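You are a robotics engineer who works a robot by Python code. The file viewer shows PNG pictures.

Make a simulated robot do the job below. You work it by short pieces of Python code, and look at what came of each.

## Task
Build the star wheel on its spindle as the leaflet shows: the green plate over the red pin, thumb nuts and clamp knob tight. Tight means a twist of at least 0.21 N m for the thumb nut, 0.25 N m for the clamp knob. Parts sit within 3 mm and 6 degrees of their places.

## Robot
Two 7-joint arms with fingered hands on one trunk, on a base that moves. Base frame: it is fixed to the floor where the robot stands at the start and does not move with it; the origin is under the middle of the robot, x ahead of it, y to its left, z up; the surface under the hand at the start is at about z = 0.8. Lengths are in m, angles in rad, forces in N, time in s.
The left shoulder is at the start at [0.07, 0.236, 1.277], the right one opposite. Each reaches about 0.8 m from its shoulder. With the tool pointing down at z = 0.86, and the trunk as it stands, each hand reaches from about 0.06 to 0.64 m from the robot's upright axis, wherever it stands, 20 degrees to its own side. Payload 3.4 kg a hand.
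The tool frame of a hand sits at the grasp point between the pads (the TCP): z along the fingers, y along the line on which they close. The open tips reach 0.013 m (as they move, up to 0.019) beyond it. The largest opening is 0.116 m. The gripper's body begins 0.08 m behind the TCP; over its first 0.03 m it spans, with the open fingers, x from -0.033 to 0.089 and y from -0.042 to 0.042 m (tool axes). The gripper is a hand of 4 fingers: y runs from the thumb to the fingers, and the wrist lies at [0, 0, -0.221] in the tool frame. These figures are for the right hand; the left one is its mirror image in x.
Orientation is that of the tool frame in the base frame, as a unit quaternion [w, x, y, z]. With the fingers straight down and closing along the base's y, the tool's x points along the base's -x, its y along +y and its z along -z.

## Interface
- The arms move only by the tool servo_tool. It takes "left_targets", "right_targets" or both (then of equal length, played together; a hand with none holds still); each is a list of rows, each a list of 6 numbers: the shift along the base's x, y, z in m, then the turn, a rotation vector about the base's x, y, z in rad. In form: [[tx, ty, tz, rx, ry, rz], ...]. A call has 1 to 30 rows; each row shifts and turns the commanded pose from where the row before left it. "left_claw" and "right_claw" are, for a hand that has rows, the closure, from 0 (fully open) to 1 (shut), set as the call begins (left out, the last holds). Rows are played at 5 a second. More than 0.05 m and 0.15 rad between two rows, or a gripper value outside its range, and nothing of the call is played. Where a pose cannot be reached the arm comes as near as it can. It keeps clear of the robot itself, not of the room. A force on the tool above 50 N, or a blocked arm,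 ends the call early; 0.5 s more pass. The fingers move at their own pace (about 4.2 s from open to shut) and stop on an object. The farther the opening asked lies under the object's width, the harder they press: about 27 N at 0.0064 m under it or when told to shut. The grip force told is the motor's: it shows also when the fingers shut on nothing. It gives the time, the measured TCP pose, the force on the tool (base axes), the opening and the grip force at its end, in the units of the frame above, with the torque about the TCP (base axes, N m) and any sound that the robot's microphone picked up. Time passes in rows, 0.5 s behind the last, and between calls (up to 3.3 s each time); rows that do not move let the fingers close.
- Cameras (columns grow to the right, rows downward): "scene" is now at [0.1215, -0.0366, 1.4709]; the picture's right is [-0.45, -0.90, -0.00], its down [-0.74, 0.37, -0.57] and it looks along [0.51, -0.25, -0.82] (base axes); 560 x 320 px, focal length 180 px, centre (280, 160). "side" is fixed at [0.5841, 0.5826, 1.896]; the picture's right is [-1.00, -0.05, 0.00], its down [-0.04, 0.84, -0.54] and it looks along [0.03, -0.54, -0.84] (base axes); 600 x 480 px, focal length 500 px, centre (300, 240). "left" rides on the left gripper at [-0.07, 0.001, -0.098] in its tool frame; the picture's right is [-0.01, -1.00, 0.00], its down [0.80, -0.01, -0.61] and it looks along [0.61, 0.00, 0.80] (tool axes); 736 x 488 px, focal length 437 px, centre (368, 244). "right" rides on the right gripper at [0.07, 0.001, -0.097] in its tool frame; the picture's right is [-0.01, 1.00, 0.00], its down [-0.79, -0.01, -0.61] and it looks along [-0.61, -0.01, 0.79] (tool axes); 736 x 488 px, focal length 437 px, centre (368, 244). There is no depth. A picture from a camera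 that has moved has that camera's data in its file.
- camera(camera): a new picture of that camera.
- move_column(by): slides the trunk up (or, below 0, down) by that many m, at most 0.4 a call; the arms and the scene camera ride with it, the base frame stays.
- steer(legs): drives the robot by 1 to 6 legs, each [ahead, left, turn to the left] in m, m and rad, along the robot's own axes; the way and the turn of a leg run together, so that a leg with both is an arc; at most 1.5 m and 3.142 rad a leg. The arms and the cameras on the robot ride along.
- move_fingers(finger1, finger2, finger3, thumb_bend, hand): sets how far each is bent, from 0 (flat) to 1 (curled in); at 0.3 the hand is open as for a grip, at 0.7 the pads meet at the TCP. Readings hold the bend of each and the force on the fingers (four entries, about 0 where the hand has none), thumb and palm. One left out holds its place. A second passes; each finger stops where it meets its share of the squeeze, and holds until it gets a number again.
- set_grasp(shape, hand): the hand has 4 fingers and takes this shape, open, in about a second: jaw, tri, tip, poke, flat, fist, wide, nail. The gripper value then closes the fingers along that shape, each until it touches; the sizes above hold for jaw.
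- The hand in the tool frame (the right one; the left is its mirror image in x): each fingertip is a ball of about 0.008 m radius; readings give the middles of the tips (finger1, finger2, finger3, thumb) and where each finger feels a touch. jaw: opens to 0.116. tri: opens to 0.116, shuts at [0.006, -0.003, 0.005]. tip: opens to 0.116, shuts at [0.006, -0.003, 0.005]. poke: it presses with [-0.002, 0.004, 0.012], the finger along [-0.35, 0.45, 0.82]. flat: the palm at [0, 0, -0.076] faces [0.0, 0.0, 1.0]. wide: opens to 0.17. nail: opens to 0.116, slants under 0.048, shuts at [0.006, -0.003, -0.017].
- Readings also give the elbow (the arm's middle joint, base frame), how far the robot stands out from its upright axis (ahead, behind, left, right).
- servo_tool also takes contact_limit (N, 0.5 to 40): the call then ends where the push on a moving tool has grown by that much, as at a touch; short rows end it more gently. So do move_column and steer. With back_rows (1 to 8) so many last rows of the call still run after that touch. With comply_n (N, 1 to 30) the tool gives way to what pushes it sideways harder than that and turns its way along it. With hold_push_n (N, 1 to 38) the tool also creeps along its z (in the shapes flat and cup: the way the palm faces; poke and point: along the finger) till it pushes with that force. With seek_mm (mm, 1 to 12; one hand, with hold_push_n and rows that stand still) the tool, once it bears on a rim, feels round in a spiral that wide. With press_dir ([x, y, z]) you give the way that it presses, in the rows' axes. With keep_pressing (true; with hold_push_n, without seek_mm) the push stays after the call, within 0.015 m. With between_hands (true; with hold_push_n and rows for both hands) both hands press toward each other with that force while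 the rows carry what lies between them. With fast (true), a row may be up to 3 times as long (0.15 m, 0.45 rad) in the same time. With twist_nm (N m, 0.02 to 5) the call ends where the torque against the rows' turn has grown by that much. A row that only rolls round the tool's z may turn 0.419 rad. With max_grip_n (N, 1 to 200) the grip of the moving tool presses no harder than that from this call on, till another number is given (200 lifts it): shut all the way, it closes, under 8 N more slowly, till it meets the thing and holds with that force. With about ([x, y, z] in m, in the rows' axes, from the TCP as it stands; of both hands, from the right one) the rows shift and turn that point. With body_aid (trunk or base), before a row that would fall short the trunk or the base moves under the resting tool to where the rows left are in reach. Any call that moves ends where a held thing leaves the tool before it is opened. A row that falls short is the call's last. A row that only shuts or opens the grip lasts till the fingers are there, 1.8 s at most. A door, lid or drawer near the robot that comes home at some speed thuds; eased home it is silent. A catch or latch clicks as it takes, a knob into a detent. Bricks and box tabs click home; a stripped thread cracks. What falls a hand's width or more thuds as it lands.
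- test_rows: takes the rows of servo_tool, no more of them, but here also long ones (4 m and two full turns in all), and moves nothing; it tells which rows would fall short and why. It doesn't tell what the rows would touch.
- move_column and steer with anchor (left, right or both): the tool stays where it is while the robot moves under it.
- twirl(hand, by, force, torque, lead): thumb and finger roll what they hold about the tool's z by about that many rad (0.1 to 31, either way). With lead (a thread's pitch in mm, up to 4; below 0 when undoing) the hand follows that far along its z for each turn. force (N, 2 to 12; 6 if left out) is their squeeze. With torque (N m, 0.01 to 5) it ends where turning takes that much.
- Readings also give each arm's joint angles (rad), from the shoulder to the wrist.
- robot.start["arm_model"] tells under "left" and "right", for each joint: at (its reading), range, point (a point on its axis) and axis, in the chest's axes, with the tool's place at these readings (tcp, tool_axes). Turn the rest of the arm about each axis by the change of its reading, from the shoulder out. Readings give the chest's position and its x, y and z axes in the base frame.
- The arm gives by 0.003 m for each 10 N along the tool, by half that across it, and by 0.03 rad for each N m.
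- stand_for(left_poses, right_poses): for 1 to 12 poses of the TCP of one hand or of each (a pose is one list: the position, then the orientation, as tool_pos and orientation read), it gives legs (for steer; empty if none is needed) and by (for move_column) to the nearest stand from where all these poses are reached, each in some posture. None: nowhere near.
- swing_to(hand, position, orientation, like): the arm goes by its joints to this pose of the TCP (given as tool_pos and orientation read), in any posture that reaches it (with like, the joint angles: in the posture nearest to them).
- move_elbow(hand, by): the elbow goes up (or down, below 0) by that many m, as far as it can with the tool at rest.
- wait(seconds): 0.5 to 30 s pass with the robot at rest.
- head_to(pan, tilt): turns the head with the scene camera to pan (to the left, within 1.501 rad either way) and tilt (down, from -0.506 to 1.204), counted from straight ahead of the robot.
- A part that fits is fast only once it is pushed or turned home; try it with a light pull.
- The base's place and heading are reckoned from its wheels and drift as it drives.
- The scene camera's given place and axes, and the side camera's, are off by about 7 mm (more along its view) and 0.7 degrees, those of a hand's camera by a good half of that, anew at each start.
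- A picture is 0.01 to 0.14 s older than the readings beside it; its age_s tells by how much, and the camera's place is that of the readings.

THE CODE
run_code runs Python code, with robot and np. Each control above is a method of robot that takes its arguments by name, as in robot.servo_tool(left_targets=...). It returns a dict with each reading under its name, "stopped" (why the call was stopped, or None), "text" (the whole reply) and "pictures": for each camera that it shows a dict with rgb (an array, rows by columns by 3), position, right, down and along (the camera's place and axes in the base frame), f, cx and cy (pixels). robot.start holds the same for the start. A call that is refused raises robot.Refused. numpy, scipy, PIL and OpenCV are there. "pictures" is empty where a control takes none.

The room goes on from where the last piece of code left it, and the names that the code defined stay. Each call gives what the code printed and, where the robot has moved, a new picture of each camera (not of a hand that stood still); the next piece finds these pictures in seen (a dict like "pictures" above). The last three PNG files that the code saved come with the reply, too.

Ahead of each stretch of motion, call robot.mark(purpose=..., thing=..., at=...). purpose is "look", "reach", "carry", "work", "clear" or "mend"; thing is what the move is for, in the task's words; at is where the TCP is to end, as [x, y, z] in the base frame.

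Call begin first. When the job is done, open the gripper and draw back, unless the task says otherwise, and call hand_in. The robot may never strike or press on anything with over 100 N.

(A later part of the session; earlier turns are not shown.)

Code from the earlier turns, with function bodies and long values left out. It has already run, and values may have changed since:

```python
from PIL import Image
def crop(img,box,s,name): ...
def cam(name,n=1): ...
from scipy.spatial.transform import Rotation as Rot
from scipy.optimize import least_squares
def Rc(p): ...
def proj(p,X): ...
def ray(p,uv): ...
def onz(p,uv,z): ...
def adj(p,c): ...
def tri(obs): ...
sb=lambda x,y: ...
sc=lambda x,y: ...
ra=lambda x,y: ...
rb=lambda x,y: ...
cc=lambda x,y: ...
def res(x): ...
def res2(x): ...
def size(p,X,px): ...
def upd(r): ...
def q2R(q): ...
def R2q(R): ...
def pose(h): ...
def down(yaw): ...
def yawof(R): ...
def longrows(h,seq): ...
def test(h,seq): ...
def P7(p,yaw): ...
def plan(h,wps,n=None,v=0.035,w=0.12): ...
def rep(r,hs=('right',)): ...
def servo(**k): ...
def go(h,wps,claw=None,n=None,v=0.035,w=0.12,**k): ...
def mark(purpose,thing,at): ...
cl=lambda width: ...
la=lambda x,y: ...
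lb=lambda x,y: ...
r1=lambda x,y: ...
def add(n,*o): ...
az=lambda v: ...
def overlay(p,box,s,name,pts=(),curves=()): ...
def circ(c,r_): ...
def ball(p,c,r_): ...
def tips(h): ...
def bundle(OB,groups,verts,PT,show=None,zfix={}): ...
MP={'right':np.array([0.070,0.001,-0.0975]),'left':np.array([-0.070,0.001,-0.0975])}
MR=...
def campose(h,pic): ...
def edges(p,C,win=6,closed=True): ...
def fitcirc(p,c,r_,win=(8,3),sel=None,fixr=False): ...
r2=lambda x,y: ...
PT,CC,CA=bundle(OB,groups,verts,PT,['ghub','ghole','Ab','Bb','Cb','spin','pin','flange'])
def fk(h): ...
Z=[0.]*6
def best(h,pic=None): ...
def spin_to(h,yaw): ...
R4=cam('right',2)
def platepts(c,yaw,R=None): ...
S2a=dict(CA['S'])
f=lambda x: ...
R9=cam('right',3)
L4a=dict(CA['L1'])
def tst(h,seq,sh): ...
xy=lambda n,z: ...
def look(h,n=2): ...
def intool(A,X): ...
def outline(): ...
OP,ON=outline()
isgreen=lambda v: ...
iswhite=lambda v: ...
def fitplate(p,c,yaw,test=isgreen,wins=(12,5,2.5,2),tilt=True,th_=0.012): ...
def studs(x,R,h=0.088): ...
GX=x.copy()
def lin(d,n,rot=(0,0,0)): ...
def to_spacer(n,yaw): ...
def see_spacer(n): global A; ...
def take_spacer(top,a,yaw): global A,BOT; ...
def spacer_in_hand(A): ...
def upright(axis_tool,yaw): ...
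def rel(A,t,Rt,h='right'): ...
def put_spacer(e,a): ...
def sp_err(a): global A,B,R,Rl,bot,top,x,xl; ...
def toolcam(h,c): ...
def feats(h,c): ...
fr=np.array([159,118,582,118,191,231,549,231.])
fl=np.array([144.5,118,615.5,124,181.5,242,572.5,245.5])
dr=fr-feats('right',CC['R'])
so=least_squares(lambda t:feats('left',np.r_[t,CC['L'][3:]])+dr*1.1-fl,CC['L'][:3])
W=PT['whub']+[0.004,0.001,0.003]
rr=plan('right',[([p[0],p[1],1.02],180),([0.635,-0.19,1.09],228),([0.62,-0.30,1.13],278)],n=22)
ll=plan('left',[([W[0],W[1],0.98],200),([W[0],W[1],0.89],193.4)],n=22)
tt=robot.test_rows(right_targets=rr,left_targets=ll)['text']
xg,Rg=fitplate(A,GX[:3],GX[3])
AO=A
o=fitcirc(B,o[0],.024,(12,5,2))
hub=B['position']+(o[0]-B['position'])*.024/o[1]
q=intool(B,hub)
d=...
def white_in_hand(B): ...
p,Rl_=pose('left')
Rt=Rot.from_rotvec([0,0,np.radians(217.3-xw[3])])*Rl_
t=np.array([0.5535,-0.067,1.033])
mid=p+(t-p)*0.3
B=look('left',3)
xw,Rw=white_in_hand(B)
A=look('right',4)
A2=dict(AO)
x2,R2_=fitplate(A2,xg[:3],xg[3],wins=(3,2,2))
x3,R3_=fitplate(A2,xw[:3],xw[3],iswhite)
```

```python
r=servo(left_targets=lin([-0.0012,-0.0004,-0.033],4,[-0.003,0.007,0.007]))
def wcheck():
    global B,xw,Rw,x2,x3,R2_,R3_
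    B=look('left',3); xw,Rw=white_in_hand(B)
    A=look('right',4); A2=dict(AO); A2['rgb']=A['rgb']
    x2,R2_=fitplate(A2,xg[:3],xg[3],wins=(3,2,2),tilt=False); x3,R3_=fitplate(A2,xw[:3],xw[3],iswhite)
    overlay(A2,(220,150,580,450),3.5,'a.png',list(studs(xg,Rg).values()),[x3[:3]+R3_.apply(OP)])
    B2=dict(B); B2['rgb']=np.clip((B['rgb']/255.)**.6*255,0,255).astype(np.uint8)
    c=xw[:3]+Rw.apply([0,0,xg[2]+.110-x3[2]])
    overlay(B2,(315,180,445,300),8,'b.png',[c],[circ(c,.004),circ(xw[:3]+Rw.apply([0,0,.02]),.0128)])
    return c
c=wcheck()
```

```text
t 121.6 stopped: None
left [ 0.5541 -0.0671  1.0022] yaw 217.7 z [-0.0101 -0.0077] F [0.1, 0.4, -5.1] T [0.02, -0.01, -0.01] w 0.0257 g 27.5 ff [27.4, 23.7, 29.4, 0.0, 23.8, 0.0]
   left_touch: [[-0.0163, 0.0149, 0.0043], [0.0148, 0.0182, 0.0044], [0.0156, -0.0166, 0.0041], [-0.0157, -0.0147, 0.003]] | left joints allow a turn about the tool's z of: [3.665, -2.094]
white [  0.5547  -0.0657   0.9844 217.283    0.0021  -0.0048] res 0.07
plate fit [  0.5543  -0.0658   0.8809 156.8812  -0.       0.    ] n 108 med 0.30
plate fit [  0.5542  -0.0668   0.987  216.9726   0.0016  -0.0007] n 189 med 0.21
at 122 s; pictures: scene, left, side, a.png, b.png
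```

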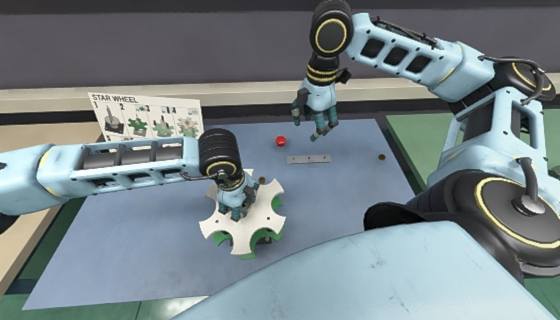

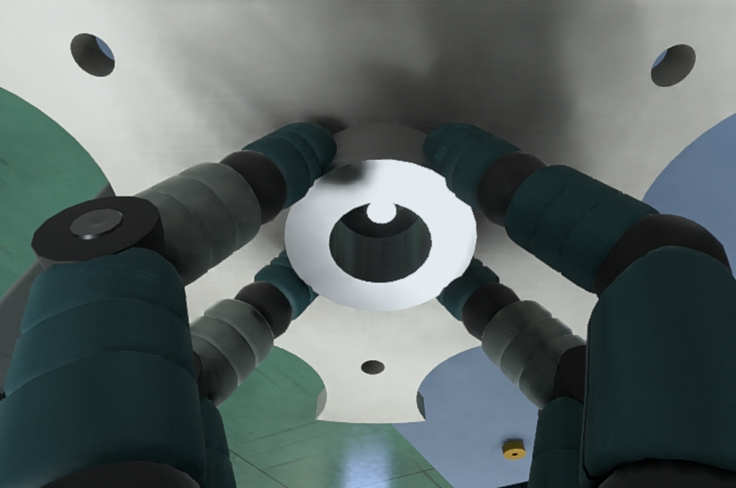

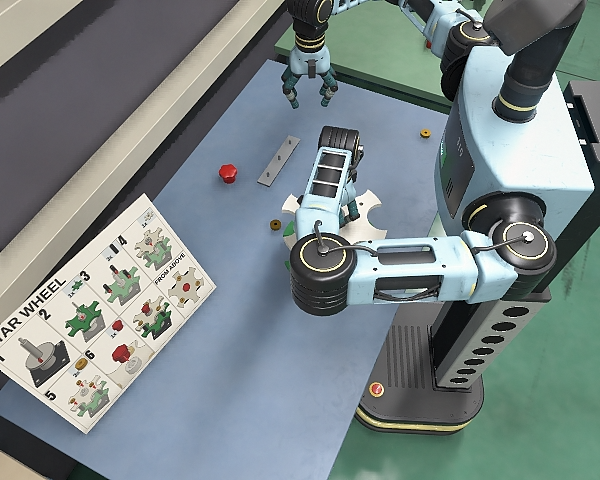

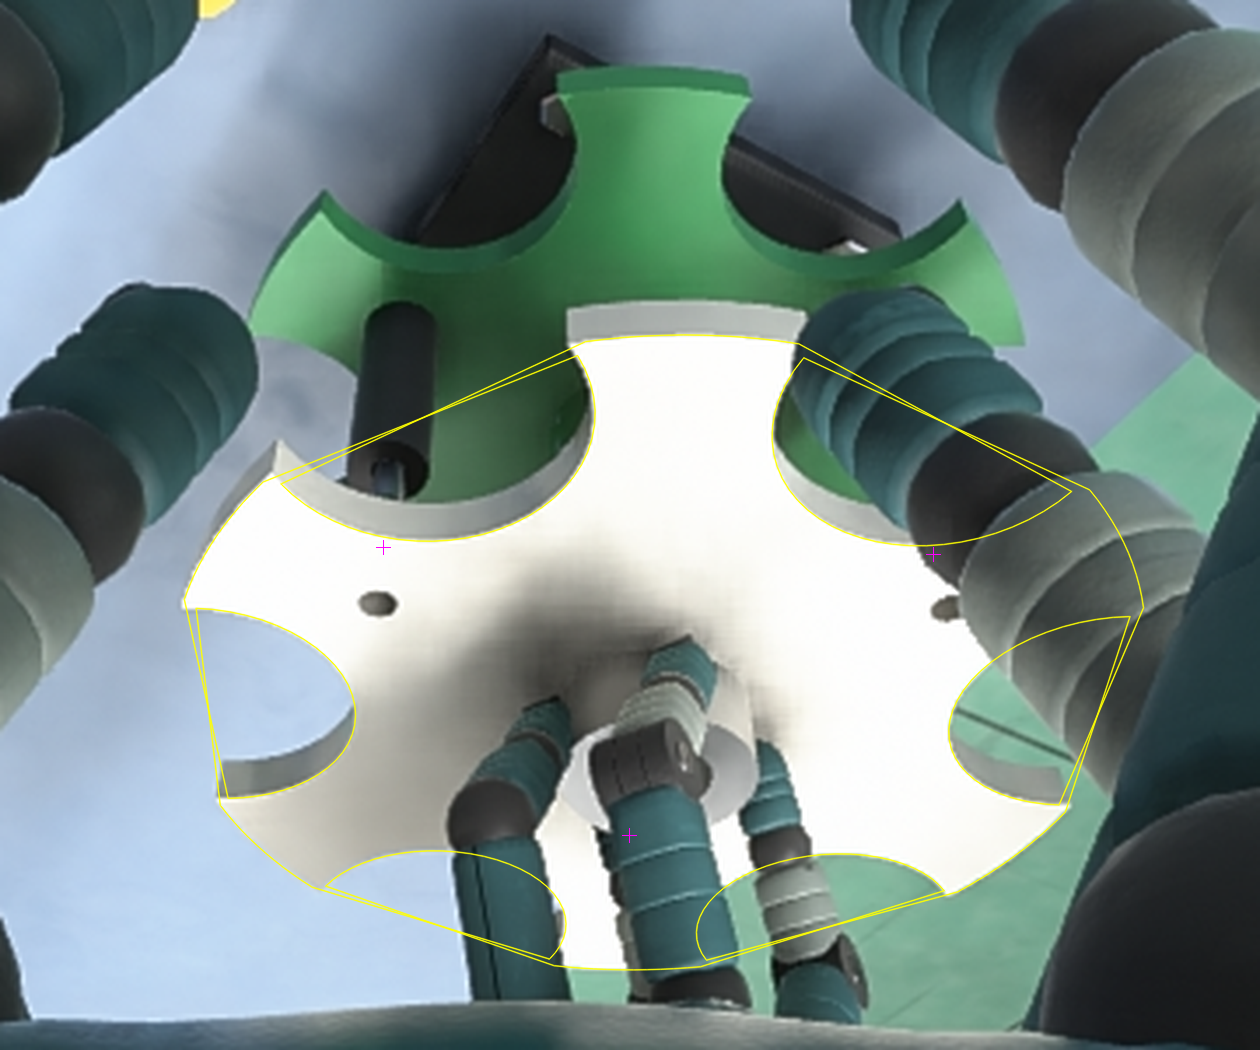

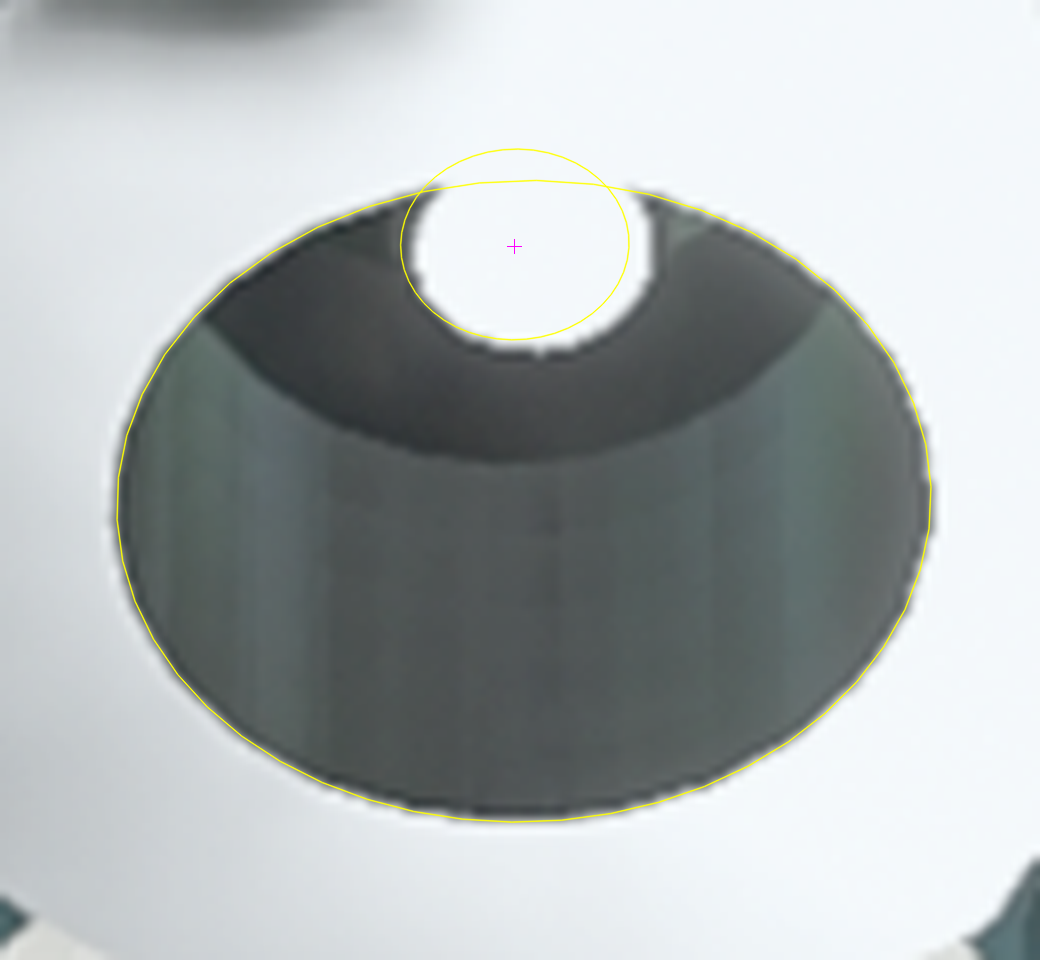

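```python
d=onz(B,(381.7,211.3),c[2])-c; print(d)
r=servo(left_targets=[[d[0]*.8,d[1]*.5,-0.002,0,0,-0.002],[0,0,-0.004,0,0,0]]+[[0,0,-0.0085,0,0,0]]*4,contact_limit=6)
c=wcheck()
```

```text
[ 0.0003 -0.0006  0.    ]
t 124.0 stopped: stopped in row 6 (left hand): the force on the tool changed by as much as was asked; the commanded pose now lies on the row's line, as far along as the tool got
left [ 0.555  -0.0667  0.9683] yaw 217.7 z [-0.0101 -0.0077] F [0.3, -0.4, -5.0] T [-0.03, -0.01, 0.03] w 0.0259 g 27.1 ff [28.4, 25.0, 32.6, 0.0, 26.9, 0.0]
   left_touch: [[-0.0157, 0.0155, 0.004], [0.016, 0.0186, 0.0045], [0.0164, -0.0172, 0.0039], [-0.0151, -0.0151, 0.0035]] | left joints allow a turn about the tool's z of: [3.84, -2.443] | stopped in row 6 (left hand): the force on the tool changed by as much as was asked; the commanded pose now lies on the row's line, as far along as the tool got
white [  0.5535  -0.0657   0.9525 217.0141   0.002   -0.0039] res 0.04
plate fit [  0.5545  -0.066    0.8817 156.7823   0.      -0.    ] n 116 med 0.20
plate fit [  0.5541  -0.0662   0.9542 216.6309   0.0016  -0.0003] n 180 med 0.27
at 124 s; pictures: scene, left, side, a.png, b.png
```

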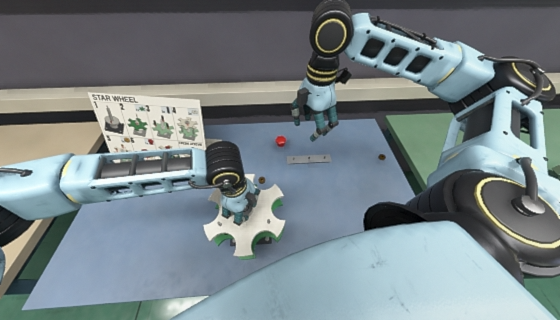

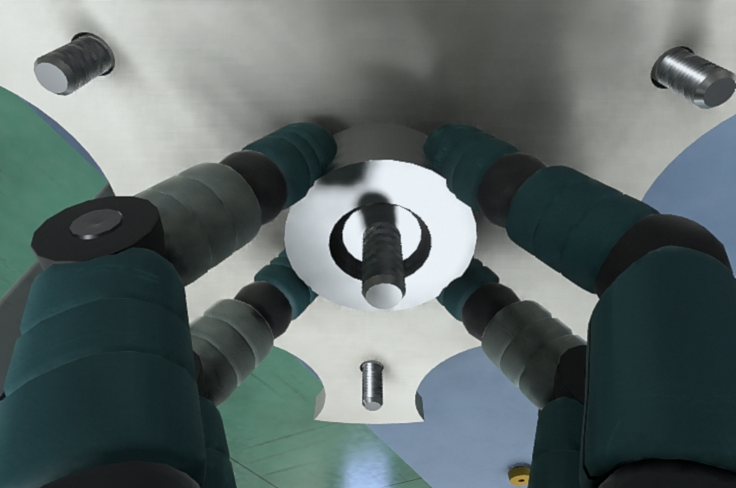

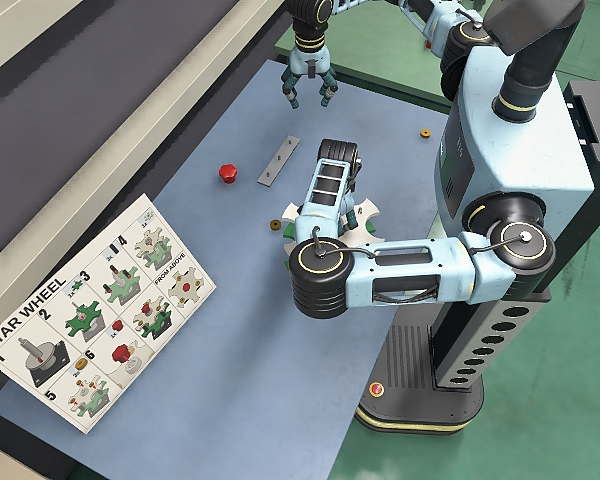

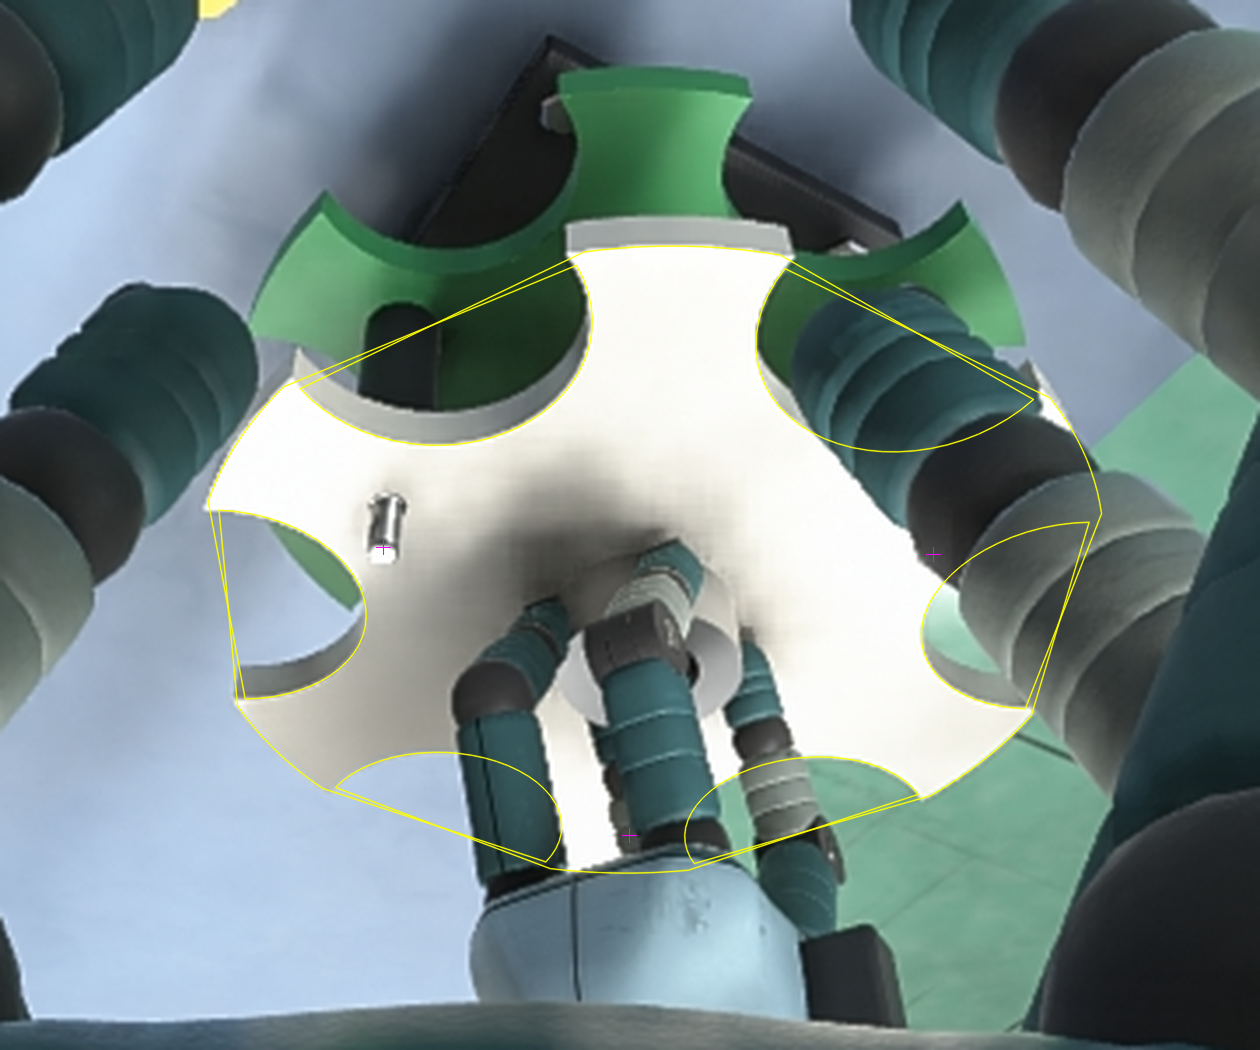

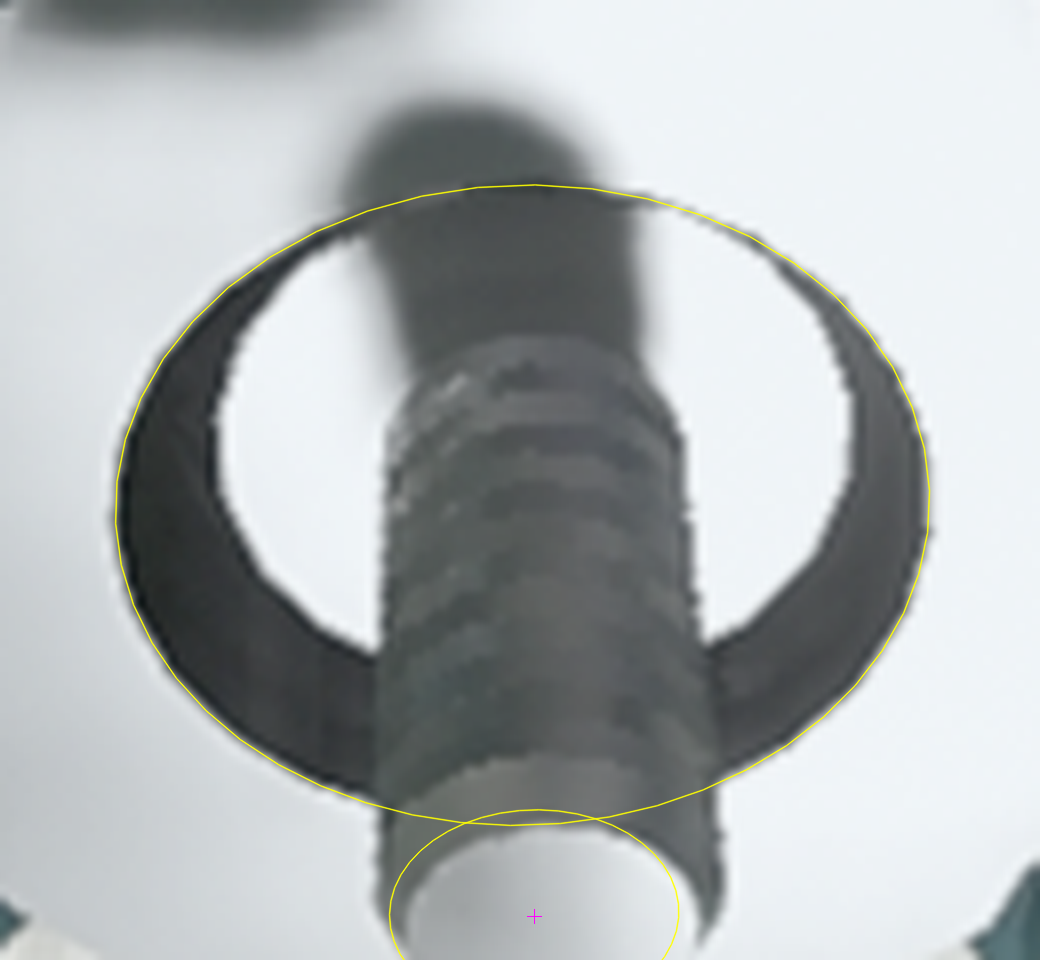

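```python
mark('clear','white plate',[0.58,0.15,1.12])
r=servo(left_targets=[Z]*3,left_claw=cl(0.056))
B=look('left',6); xw,Rw=white_in_hand(B); xw2,Rw2=fitplate(B,xw[:3],xw[3],iswhite)
B2=dict(B); B2['rgb']=np.clip((B['rgb']/255.)**.7*255,0,255).astype(np.uint8)
pts=[]
for a in (0,120,240):
    for h in (0,.016): pts.append(xw[:3]+Rw.apply([.078*np.cos(np.radians(a)),.078*np.sin(np.radians(a)),h]))
pts+=[xw[:3]+Rw.apply([0,0,h]) for h in(.017,.038)]
i1=overlay(B2,(636,25,736,125),7,'a.png',pts); i2=overlay(B2,(25,15,125,115),7,'a.png',pts)
Image.fromarray(np.hstack([i1,i2])).save('a.png')
i1=overlay(B2,(330,210,430,310),7,'b.png',pts); i2=overlay(B2,(322,335,422,435),7,'b.png',pts)
Image.fromarray(np.hstack([i1,i2])).save('b.png')
```

```text
t 125.5 stopped: None
left [ 0.555  -0.0669  0.968 ] yaw 217.7 z [-0.0101 -0.0077] F [0.1, 0.1, 0.2] T [0.0, -0.01, 0.0] w 0.0569 g 0.1 ff [0.0, 0.0, 0.1, 0.0, 0.0, 0.0]
   left_mean force: [0.01, 0.06, -0.53] | right_mean force: [0.04, 0.03, 0.08] | left joints allow a turn about the tool's z of: [3.84, -2.443]
white [  0.554   -0.0656   0.9526 217.0533   0.0023  -0.0023] res 0.05
plate fit [  0.5542  -0.0653   0.9529 217.064    0.0022  -0.0036] n 62 med 0.18
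at 126 s; pictures: scene, left, side, a.png, b.png
```

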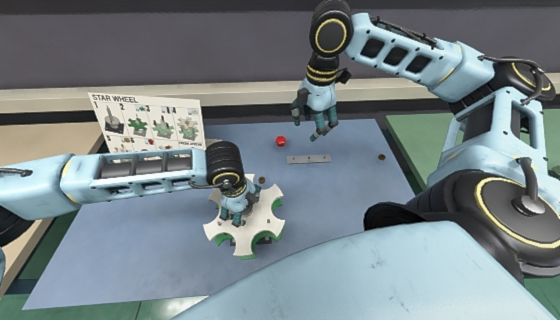

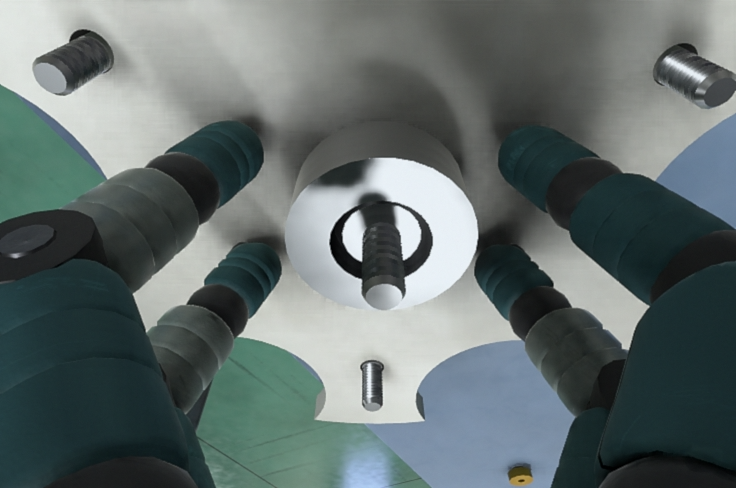

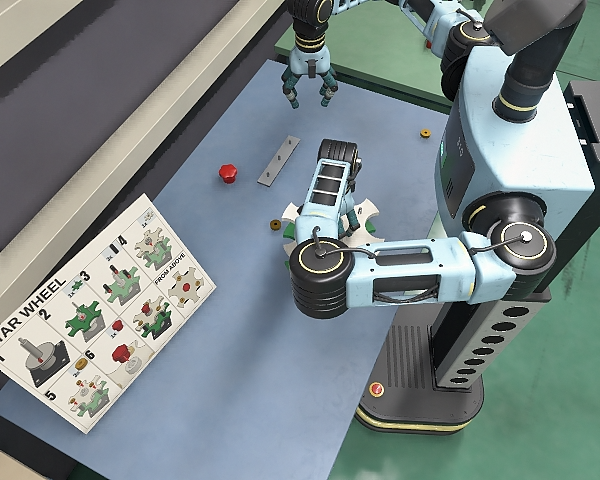

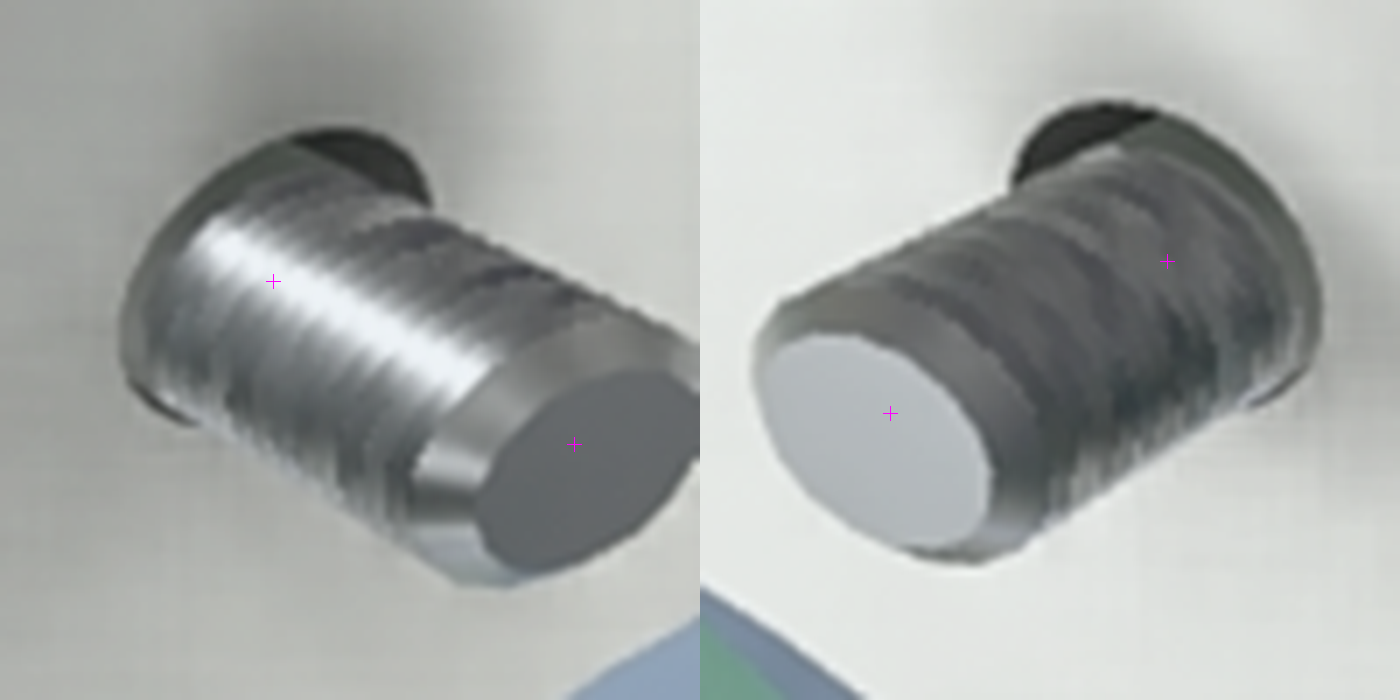

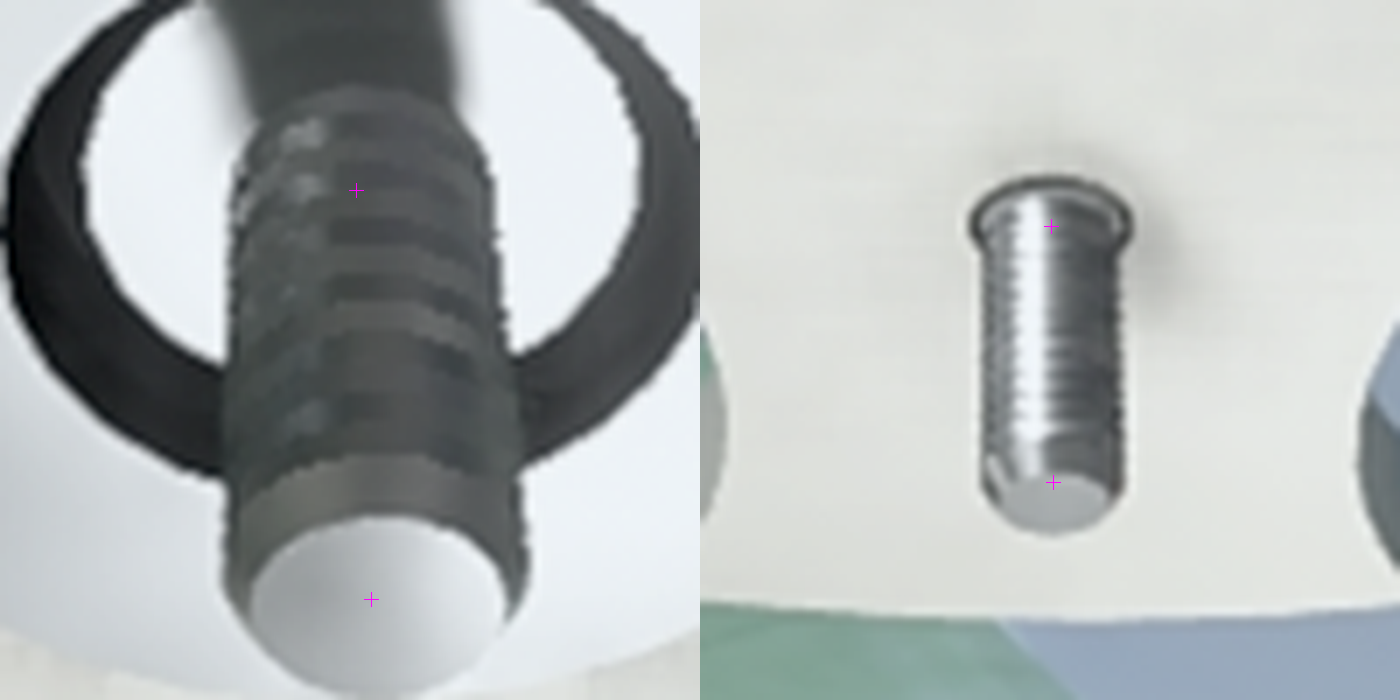

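```python
def boxedges(p,R,lo,hi):
    o=[]
    for z in (lo[2],hi[2]): o.append(p+R.apply([[lo[0],lo[1],z],[hi[0],lo[1],z],[hi[0],hi[1],z],[lo[0],hi[1],z]]))
    for x_ in (lo[0],hi[0]): o.append(p+R.apply([[x_,lo[1],lo[2]],[x_,hi[1],lo[2]],[x_,hi[1],hi[2]],[x_,lo[1],hi[2]]]))
    return o
p9,R9_=campose('right',R9); p9=p9+[0.003,0,0]
p4,R4_=campose('right',R4); p4=p4+[0.002,-0.001,0]
lo,hi=[-.05,-.018,-.14],[-.03,.018,-.10]
overlay(L4a,(260,330,480,488),5,'a.png',[],boxedges(p9,R9_,lo,hi))
overlay(S2a,(290,130,400,230),9,'b.png',[],boxedges(p4,R4_,lo,hi))
S3=dict(CA['S']); S3['rgb']=cam('side',5)['rgb']; C3=adj(cam('scene',6),CC['C'])
p,R=pose('right')
i1=overlay(S3,(220,60,340,200),7,'c.png',[],boxedges(p,R,lo,hi)); i2=overlay(C3,(285,55,365,148),10.5,'c.png',[],boxedges(p,R,lo,hi))
Image.fromarray(np.hstack([i1[:976],i2[:976]])).save('c.png')
```

```text
at 126 s; pictures: a.png, b.png, c.png
```

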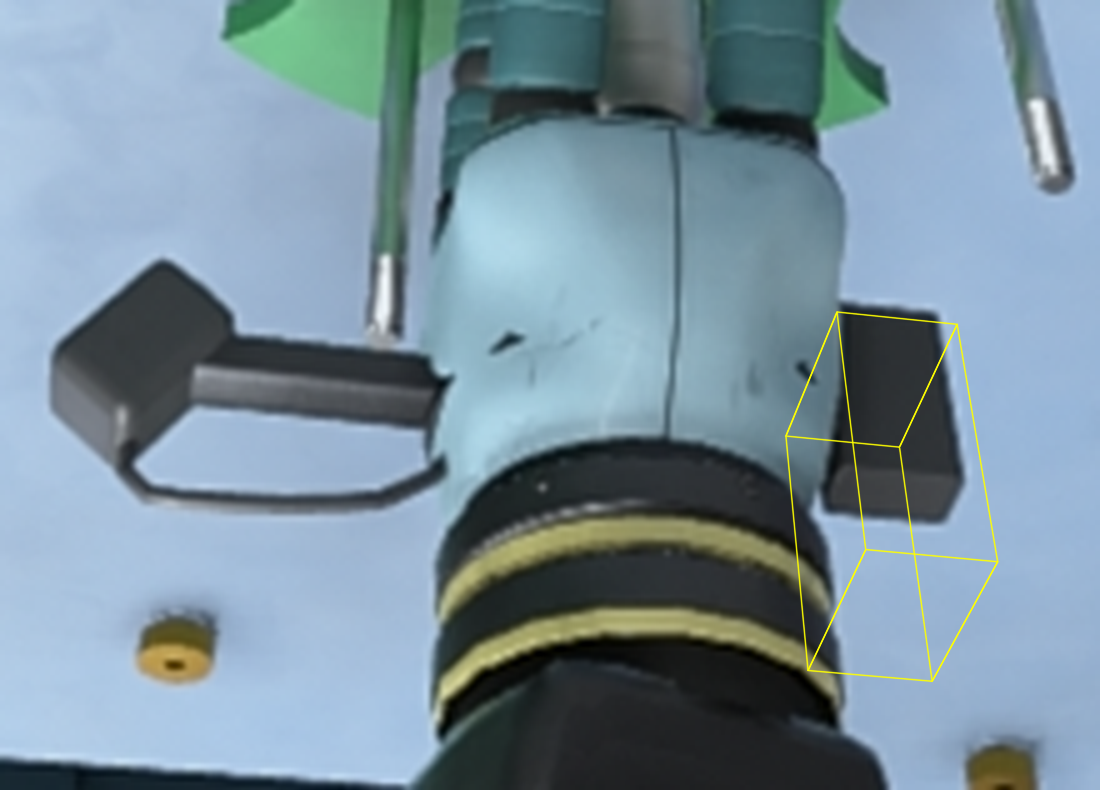

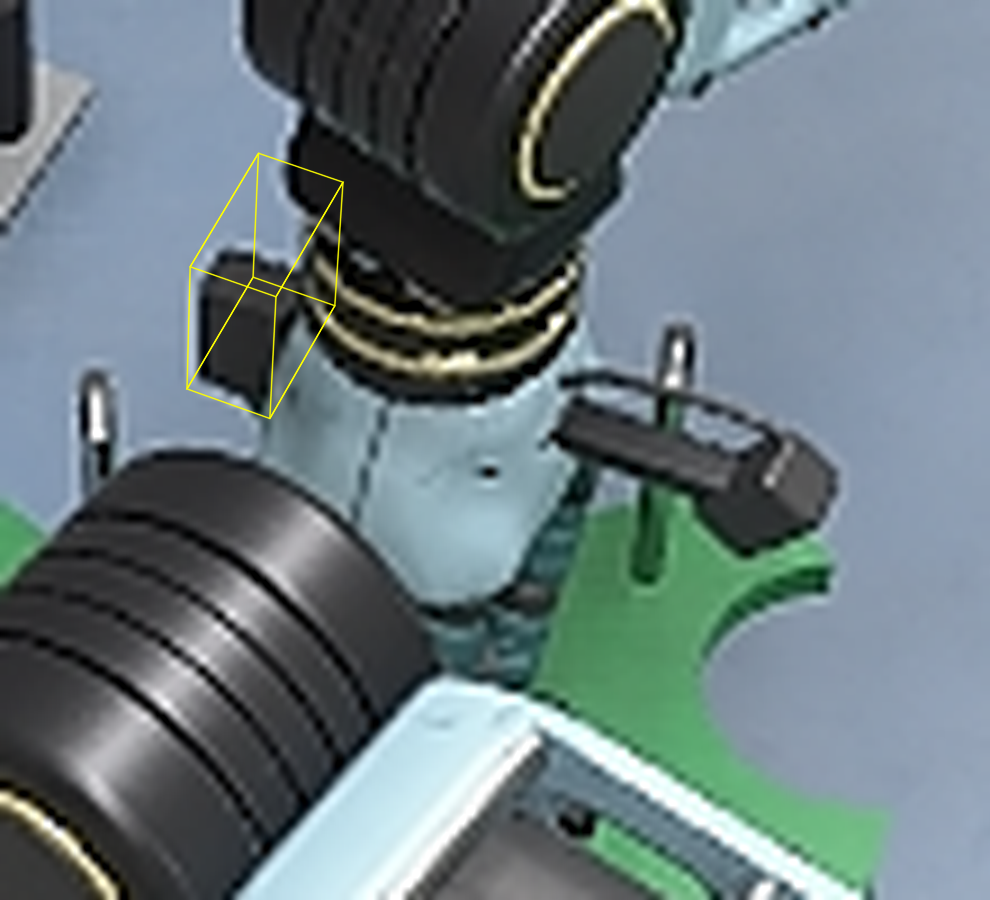

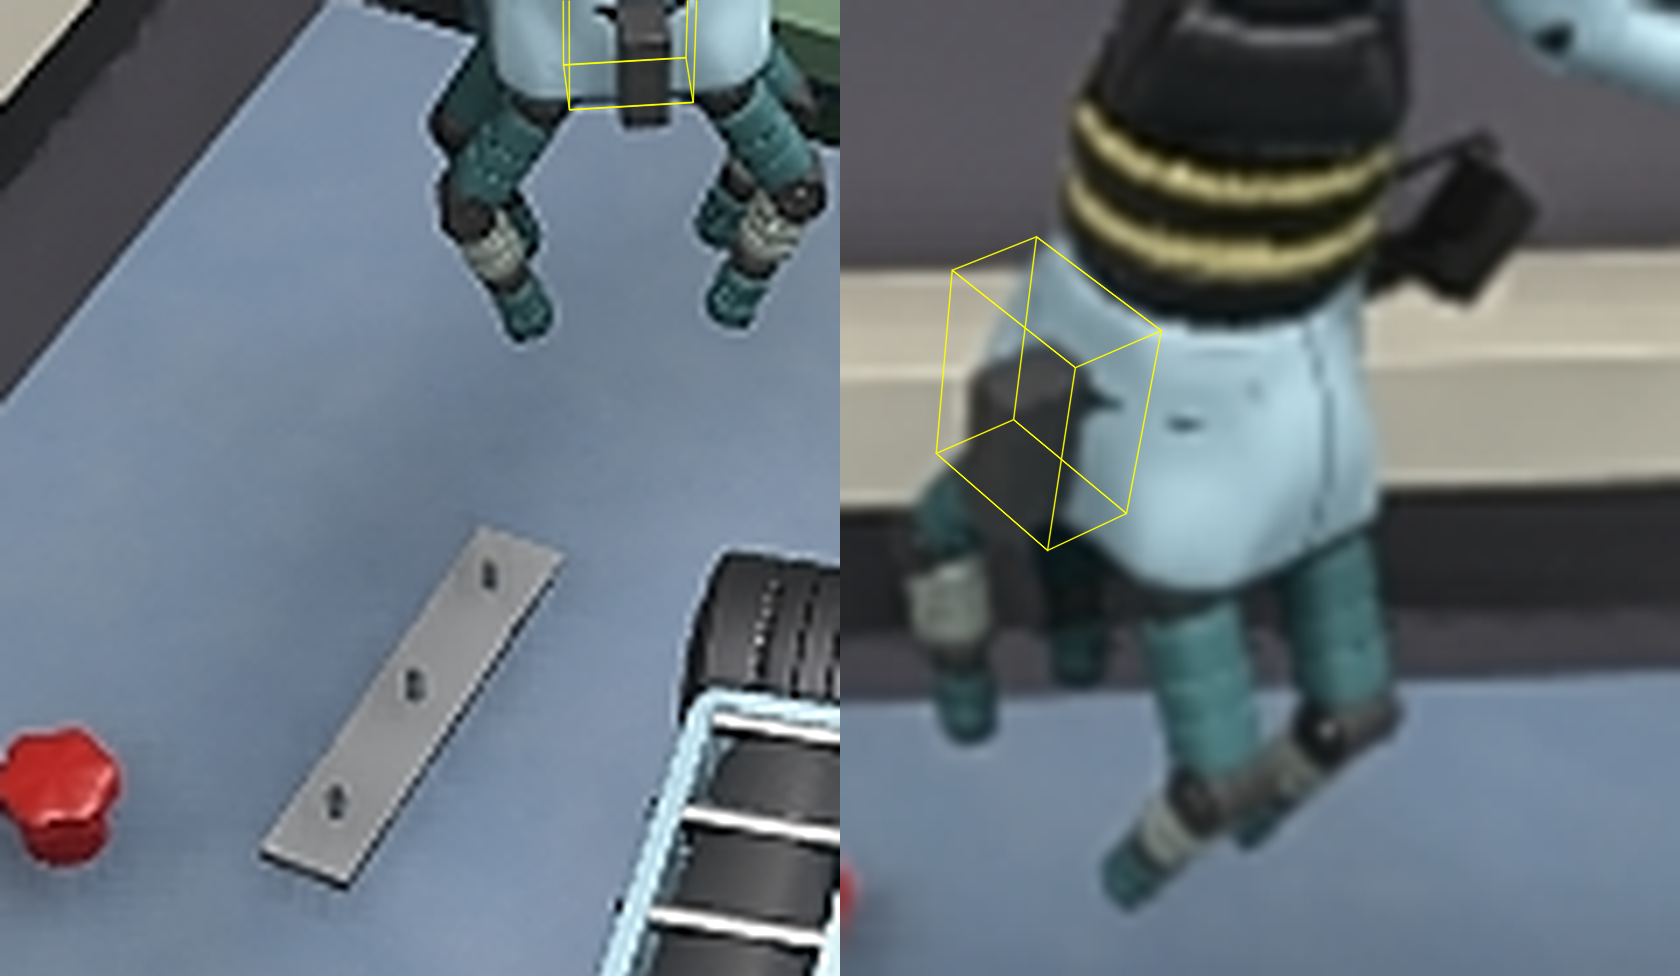

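```python
N2=np.array([PT['n2'][0]+.002,PT['n2'][1]+.001,0.811]); print(N2)
p=pose('left')[0]
mark('reach','thumb nut',[N2[0],N2[1],0.813])
ll=plan('left',[([p[0],p[1],1.025],217.5),([0.57,0.03,1.09],238),([0.59,0.17,1.12],260)],n=15)
rr=plan('right',[([0.69,-0.24,1.03],288),([N2[0]+.012,N2[1]-.016,0.965],295)],n=15)
print(np.abs(ll).max(0))
tt=robot.test_rows(right_targets=rr+[[-.012,.016,-.15,0,0,0]],left_targets=ll+[Z])['text']; print(tt)
if tt.startswith('every'):
    r=servo(right_targets=rr,left_targets=ll,left_claw=0.0)
```

```text
[ 0.6964 -0.1711  0.811 ]
[0.0045 0.0289 0.0227 0.003  0.0039 0.0809]
every row is in reach
left fingertips at the last pose, as now bent (base frame): [[0.556, 0.195, 1.116], [0.55, 0.157, 1.115], [0.622, 0.144, 1.115], [0.628, 0.18, 1.116]]
right fingertips at the last pose, as now bent (base frame): [[0.675, -0.202, 0.813], [0.66, -0.167, 0.813], [0.718, -0.14, 0.813], [0.735, -0.174, 0.812]]
t 129.8 stopped: None
left [0.5876 0.1715 1.1192] yaw 259.6 z [-0.001   0.0044] F [0.4, -1.0, -0.2] T [-0.01, 0.04, 0.04] w 0.1148 g 0.1 ff [0.0, 0.1, 0.0, 0.0, 0.0, 0.0]
right [ 0.7084 -0.1868  0.967 ] yaw 294.9 z [0.0011 0.0017] F [-0.6, -0.2, -0.3] T [-0.02, 0.01, 0.0] w 0.0496 g 0.0 ff [0.0, 0.0, 0.1, 0.1, 0.1, 0.0]
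   left joints allow a turn about the tool's z of: [4.014, -1.92] | right joints allow a turn about the tool's z of: [5.76, -0.349]
at 130 s; pictures: scene, right, left, side
```

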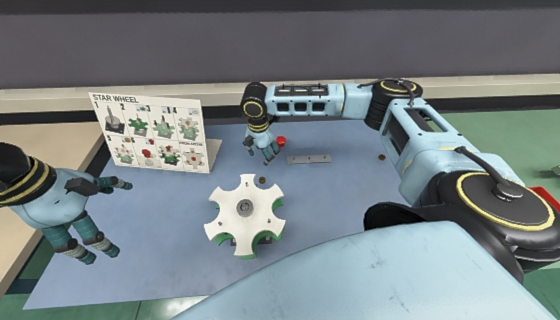

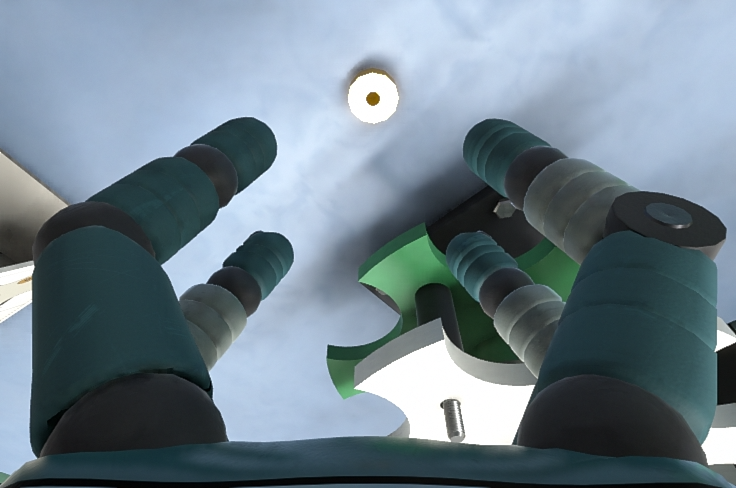

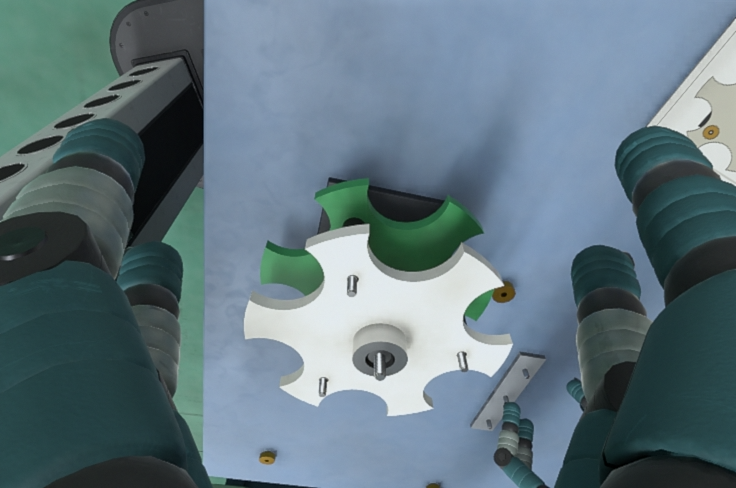

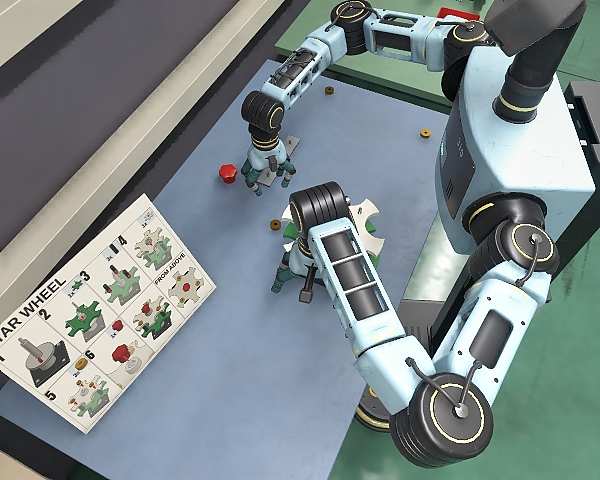

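```python
A=look('right',3); o=fitcirc(A,onz(A,(373,98.5),.811),.015,(4,2)); print(o); N2=o[0]
x2,R2_=fitplate(A,[.553,-.067,.881],157,tilt=False,wins=(8,4,2))
edge=(x2[:3]+R2_.apply(OP))[:,:2]
q=down(295).inv().apply(np.c_[edge-N2[:2],np.zeros(len(edge))]); q=q[np.abs(q[:,1])<.07]; print('nearest rim in tool',q[q[:,0].argmax()], 'at box',q[np.abs(q[:,1])<.01][:,0].max())
B=look('left',4); WL,WR=fitplate(B,[.553,-.067,.953],157,iswhite); BO=B
t=N2+[0,0,0.028]; d=t-A['tp']; p=pose('right')[0]; Rc_=pose('right')[1]
r=go('right',[(p+d*[.35,.35,.65],Rc_),(p+d,Rc_)],claw=cl(0.03),v=0.022)
A=look('right',4); o=fitcirc(A,N2,.015,(12,5,2)); o2=fitcirc(A,o[0],.004,(4,2)); print(o,o2,intool(A,o[0]),A['tp'],r['right_fingertips'])
overlay(A,(280,90,460,290),5,'a.png',[o[0]],[circ(o[0],o[1]),circ(o[0]-[0,0,.012],o[1])]);
```

```text
(array([ 0.6988, -0.1694,  0.811 ]), np.float64(0.01507257538064779), np.float64(0.10528358460817379))
plate fit [  0.5547  -0.0685   0.8823 156.9745   0.      -0.    ] n 69 med 0.12
nearest rim in tool [-0.05    0.0253  0.    ] at box -0.06178480036566798
plate fit [  0.5535  -0.065    0.9513 156.9399   0.0019  -0.0014] n 249 med 0.20
t 132.1 stopped: None
right [ 0.6982 -0.1705  0.838 ] yaw 294.9 z [ 0. -0.] F [1.3, 0.8, 0.0] T [0.01, 0.02, -0.02] w 0.0294 g 0.0 ff [0.1, 0.0, 0.0, 0.0, 0.1, 0.0]
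   right joints allow a turn about the tool's z of: [6.283, -0.349]
(array([ 0.6983, -0.1692,  0.811 ]), np.float64(0.015163323093249057), np.float64(0.12823653202321053)) (array([ 0.6983, -0.1693,  0.811 ]), np.float64(0.004262473802103453), np.float64(0.03733265831830628)) [-0.0004 -0.0009  0.0289] [ 0.6977 -0.17    0.8399] [[0.019, 0.0225, 0.0046], [-0.0194, 0.0227, 0.0054], [-0.0191, -0.0223, 0.0047], [0.0186, -0.0229, 0.0053]]
at 132 s; pictures: scene, right, side, a.png
```

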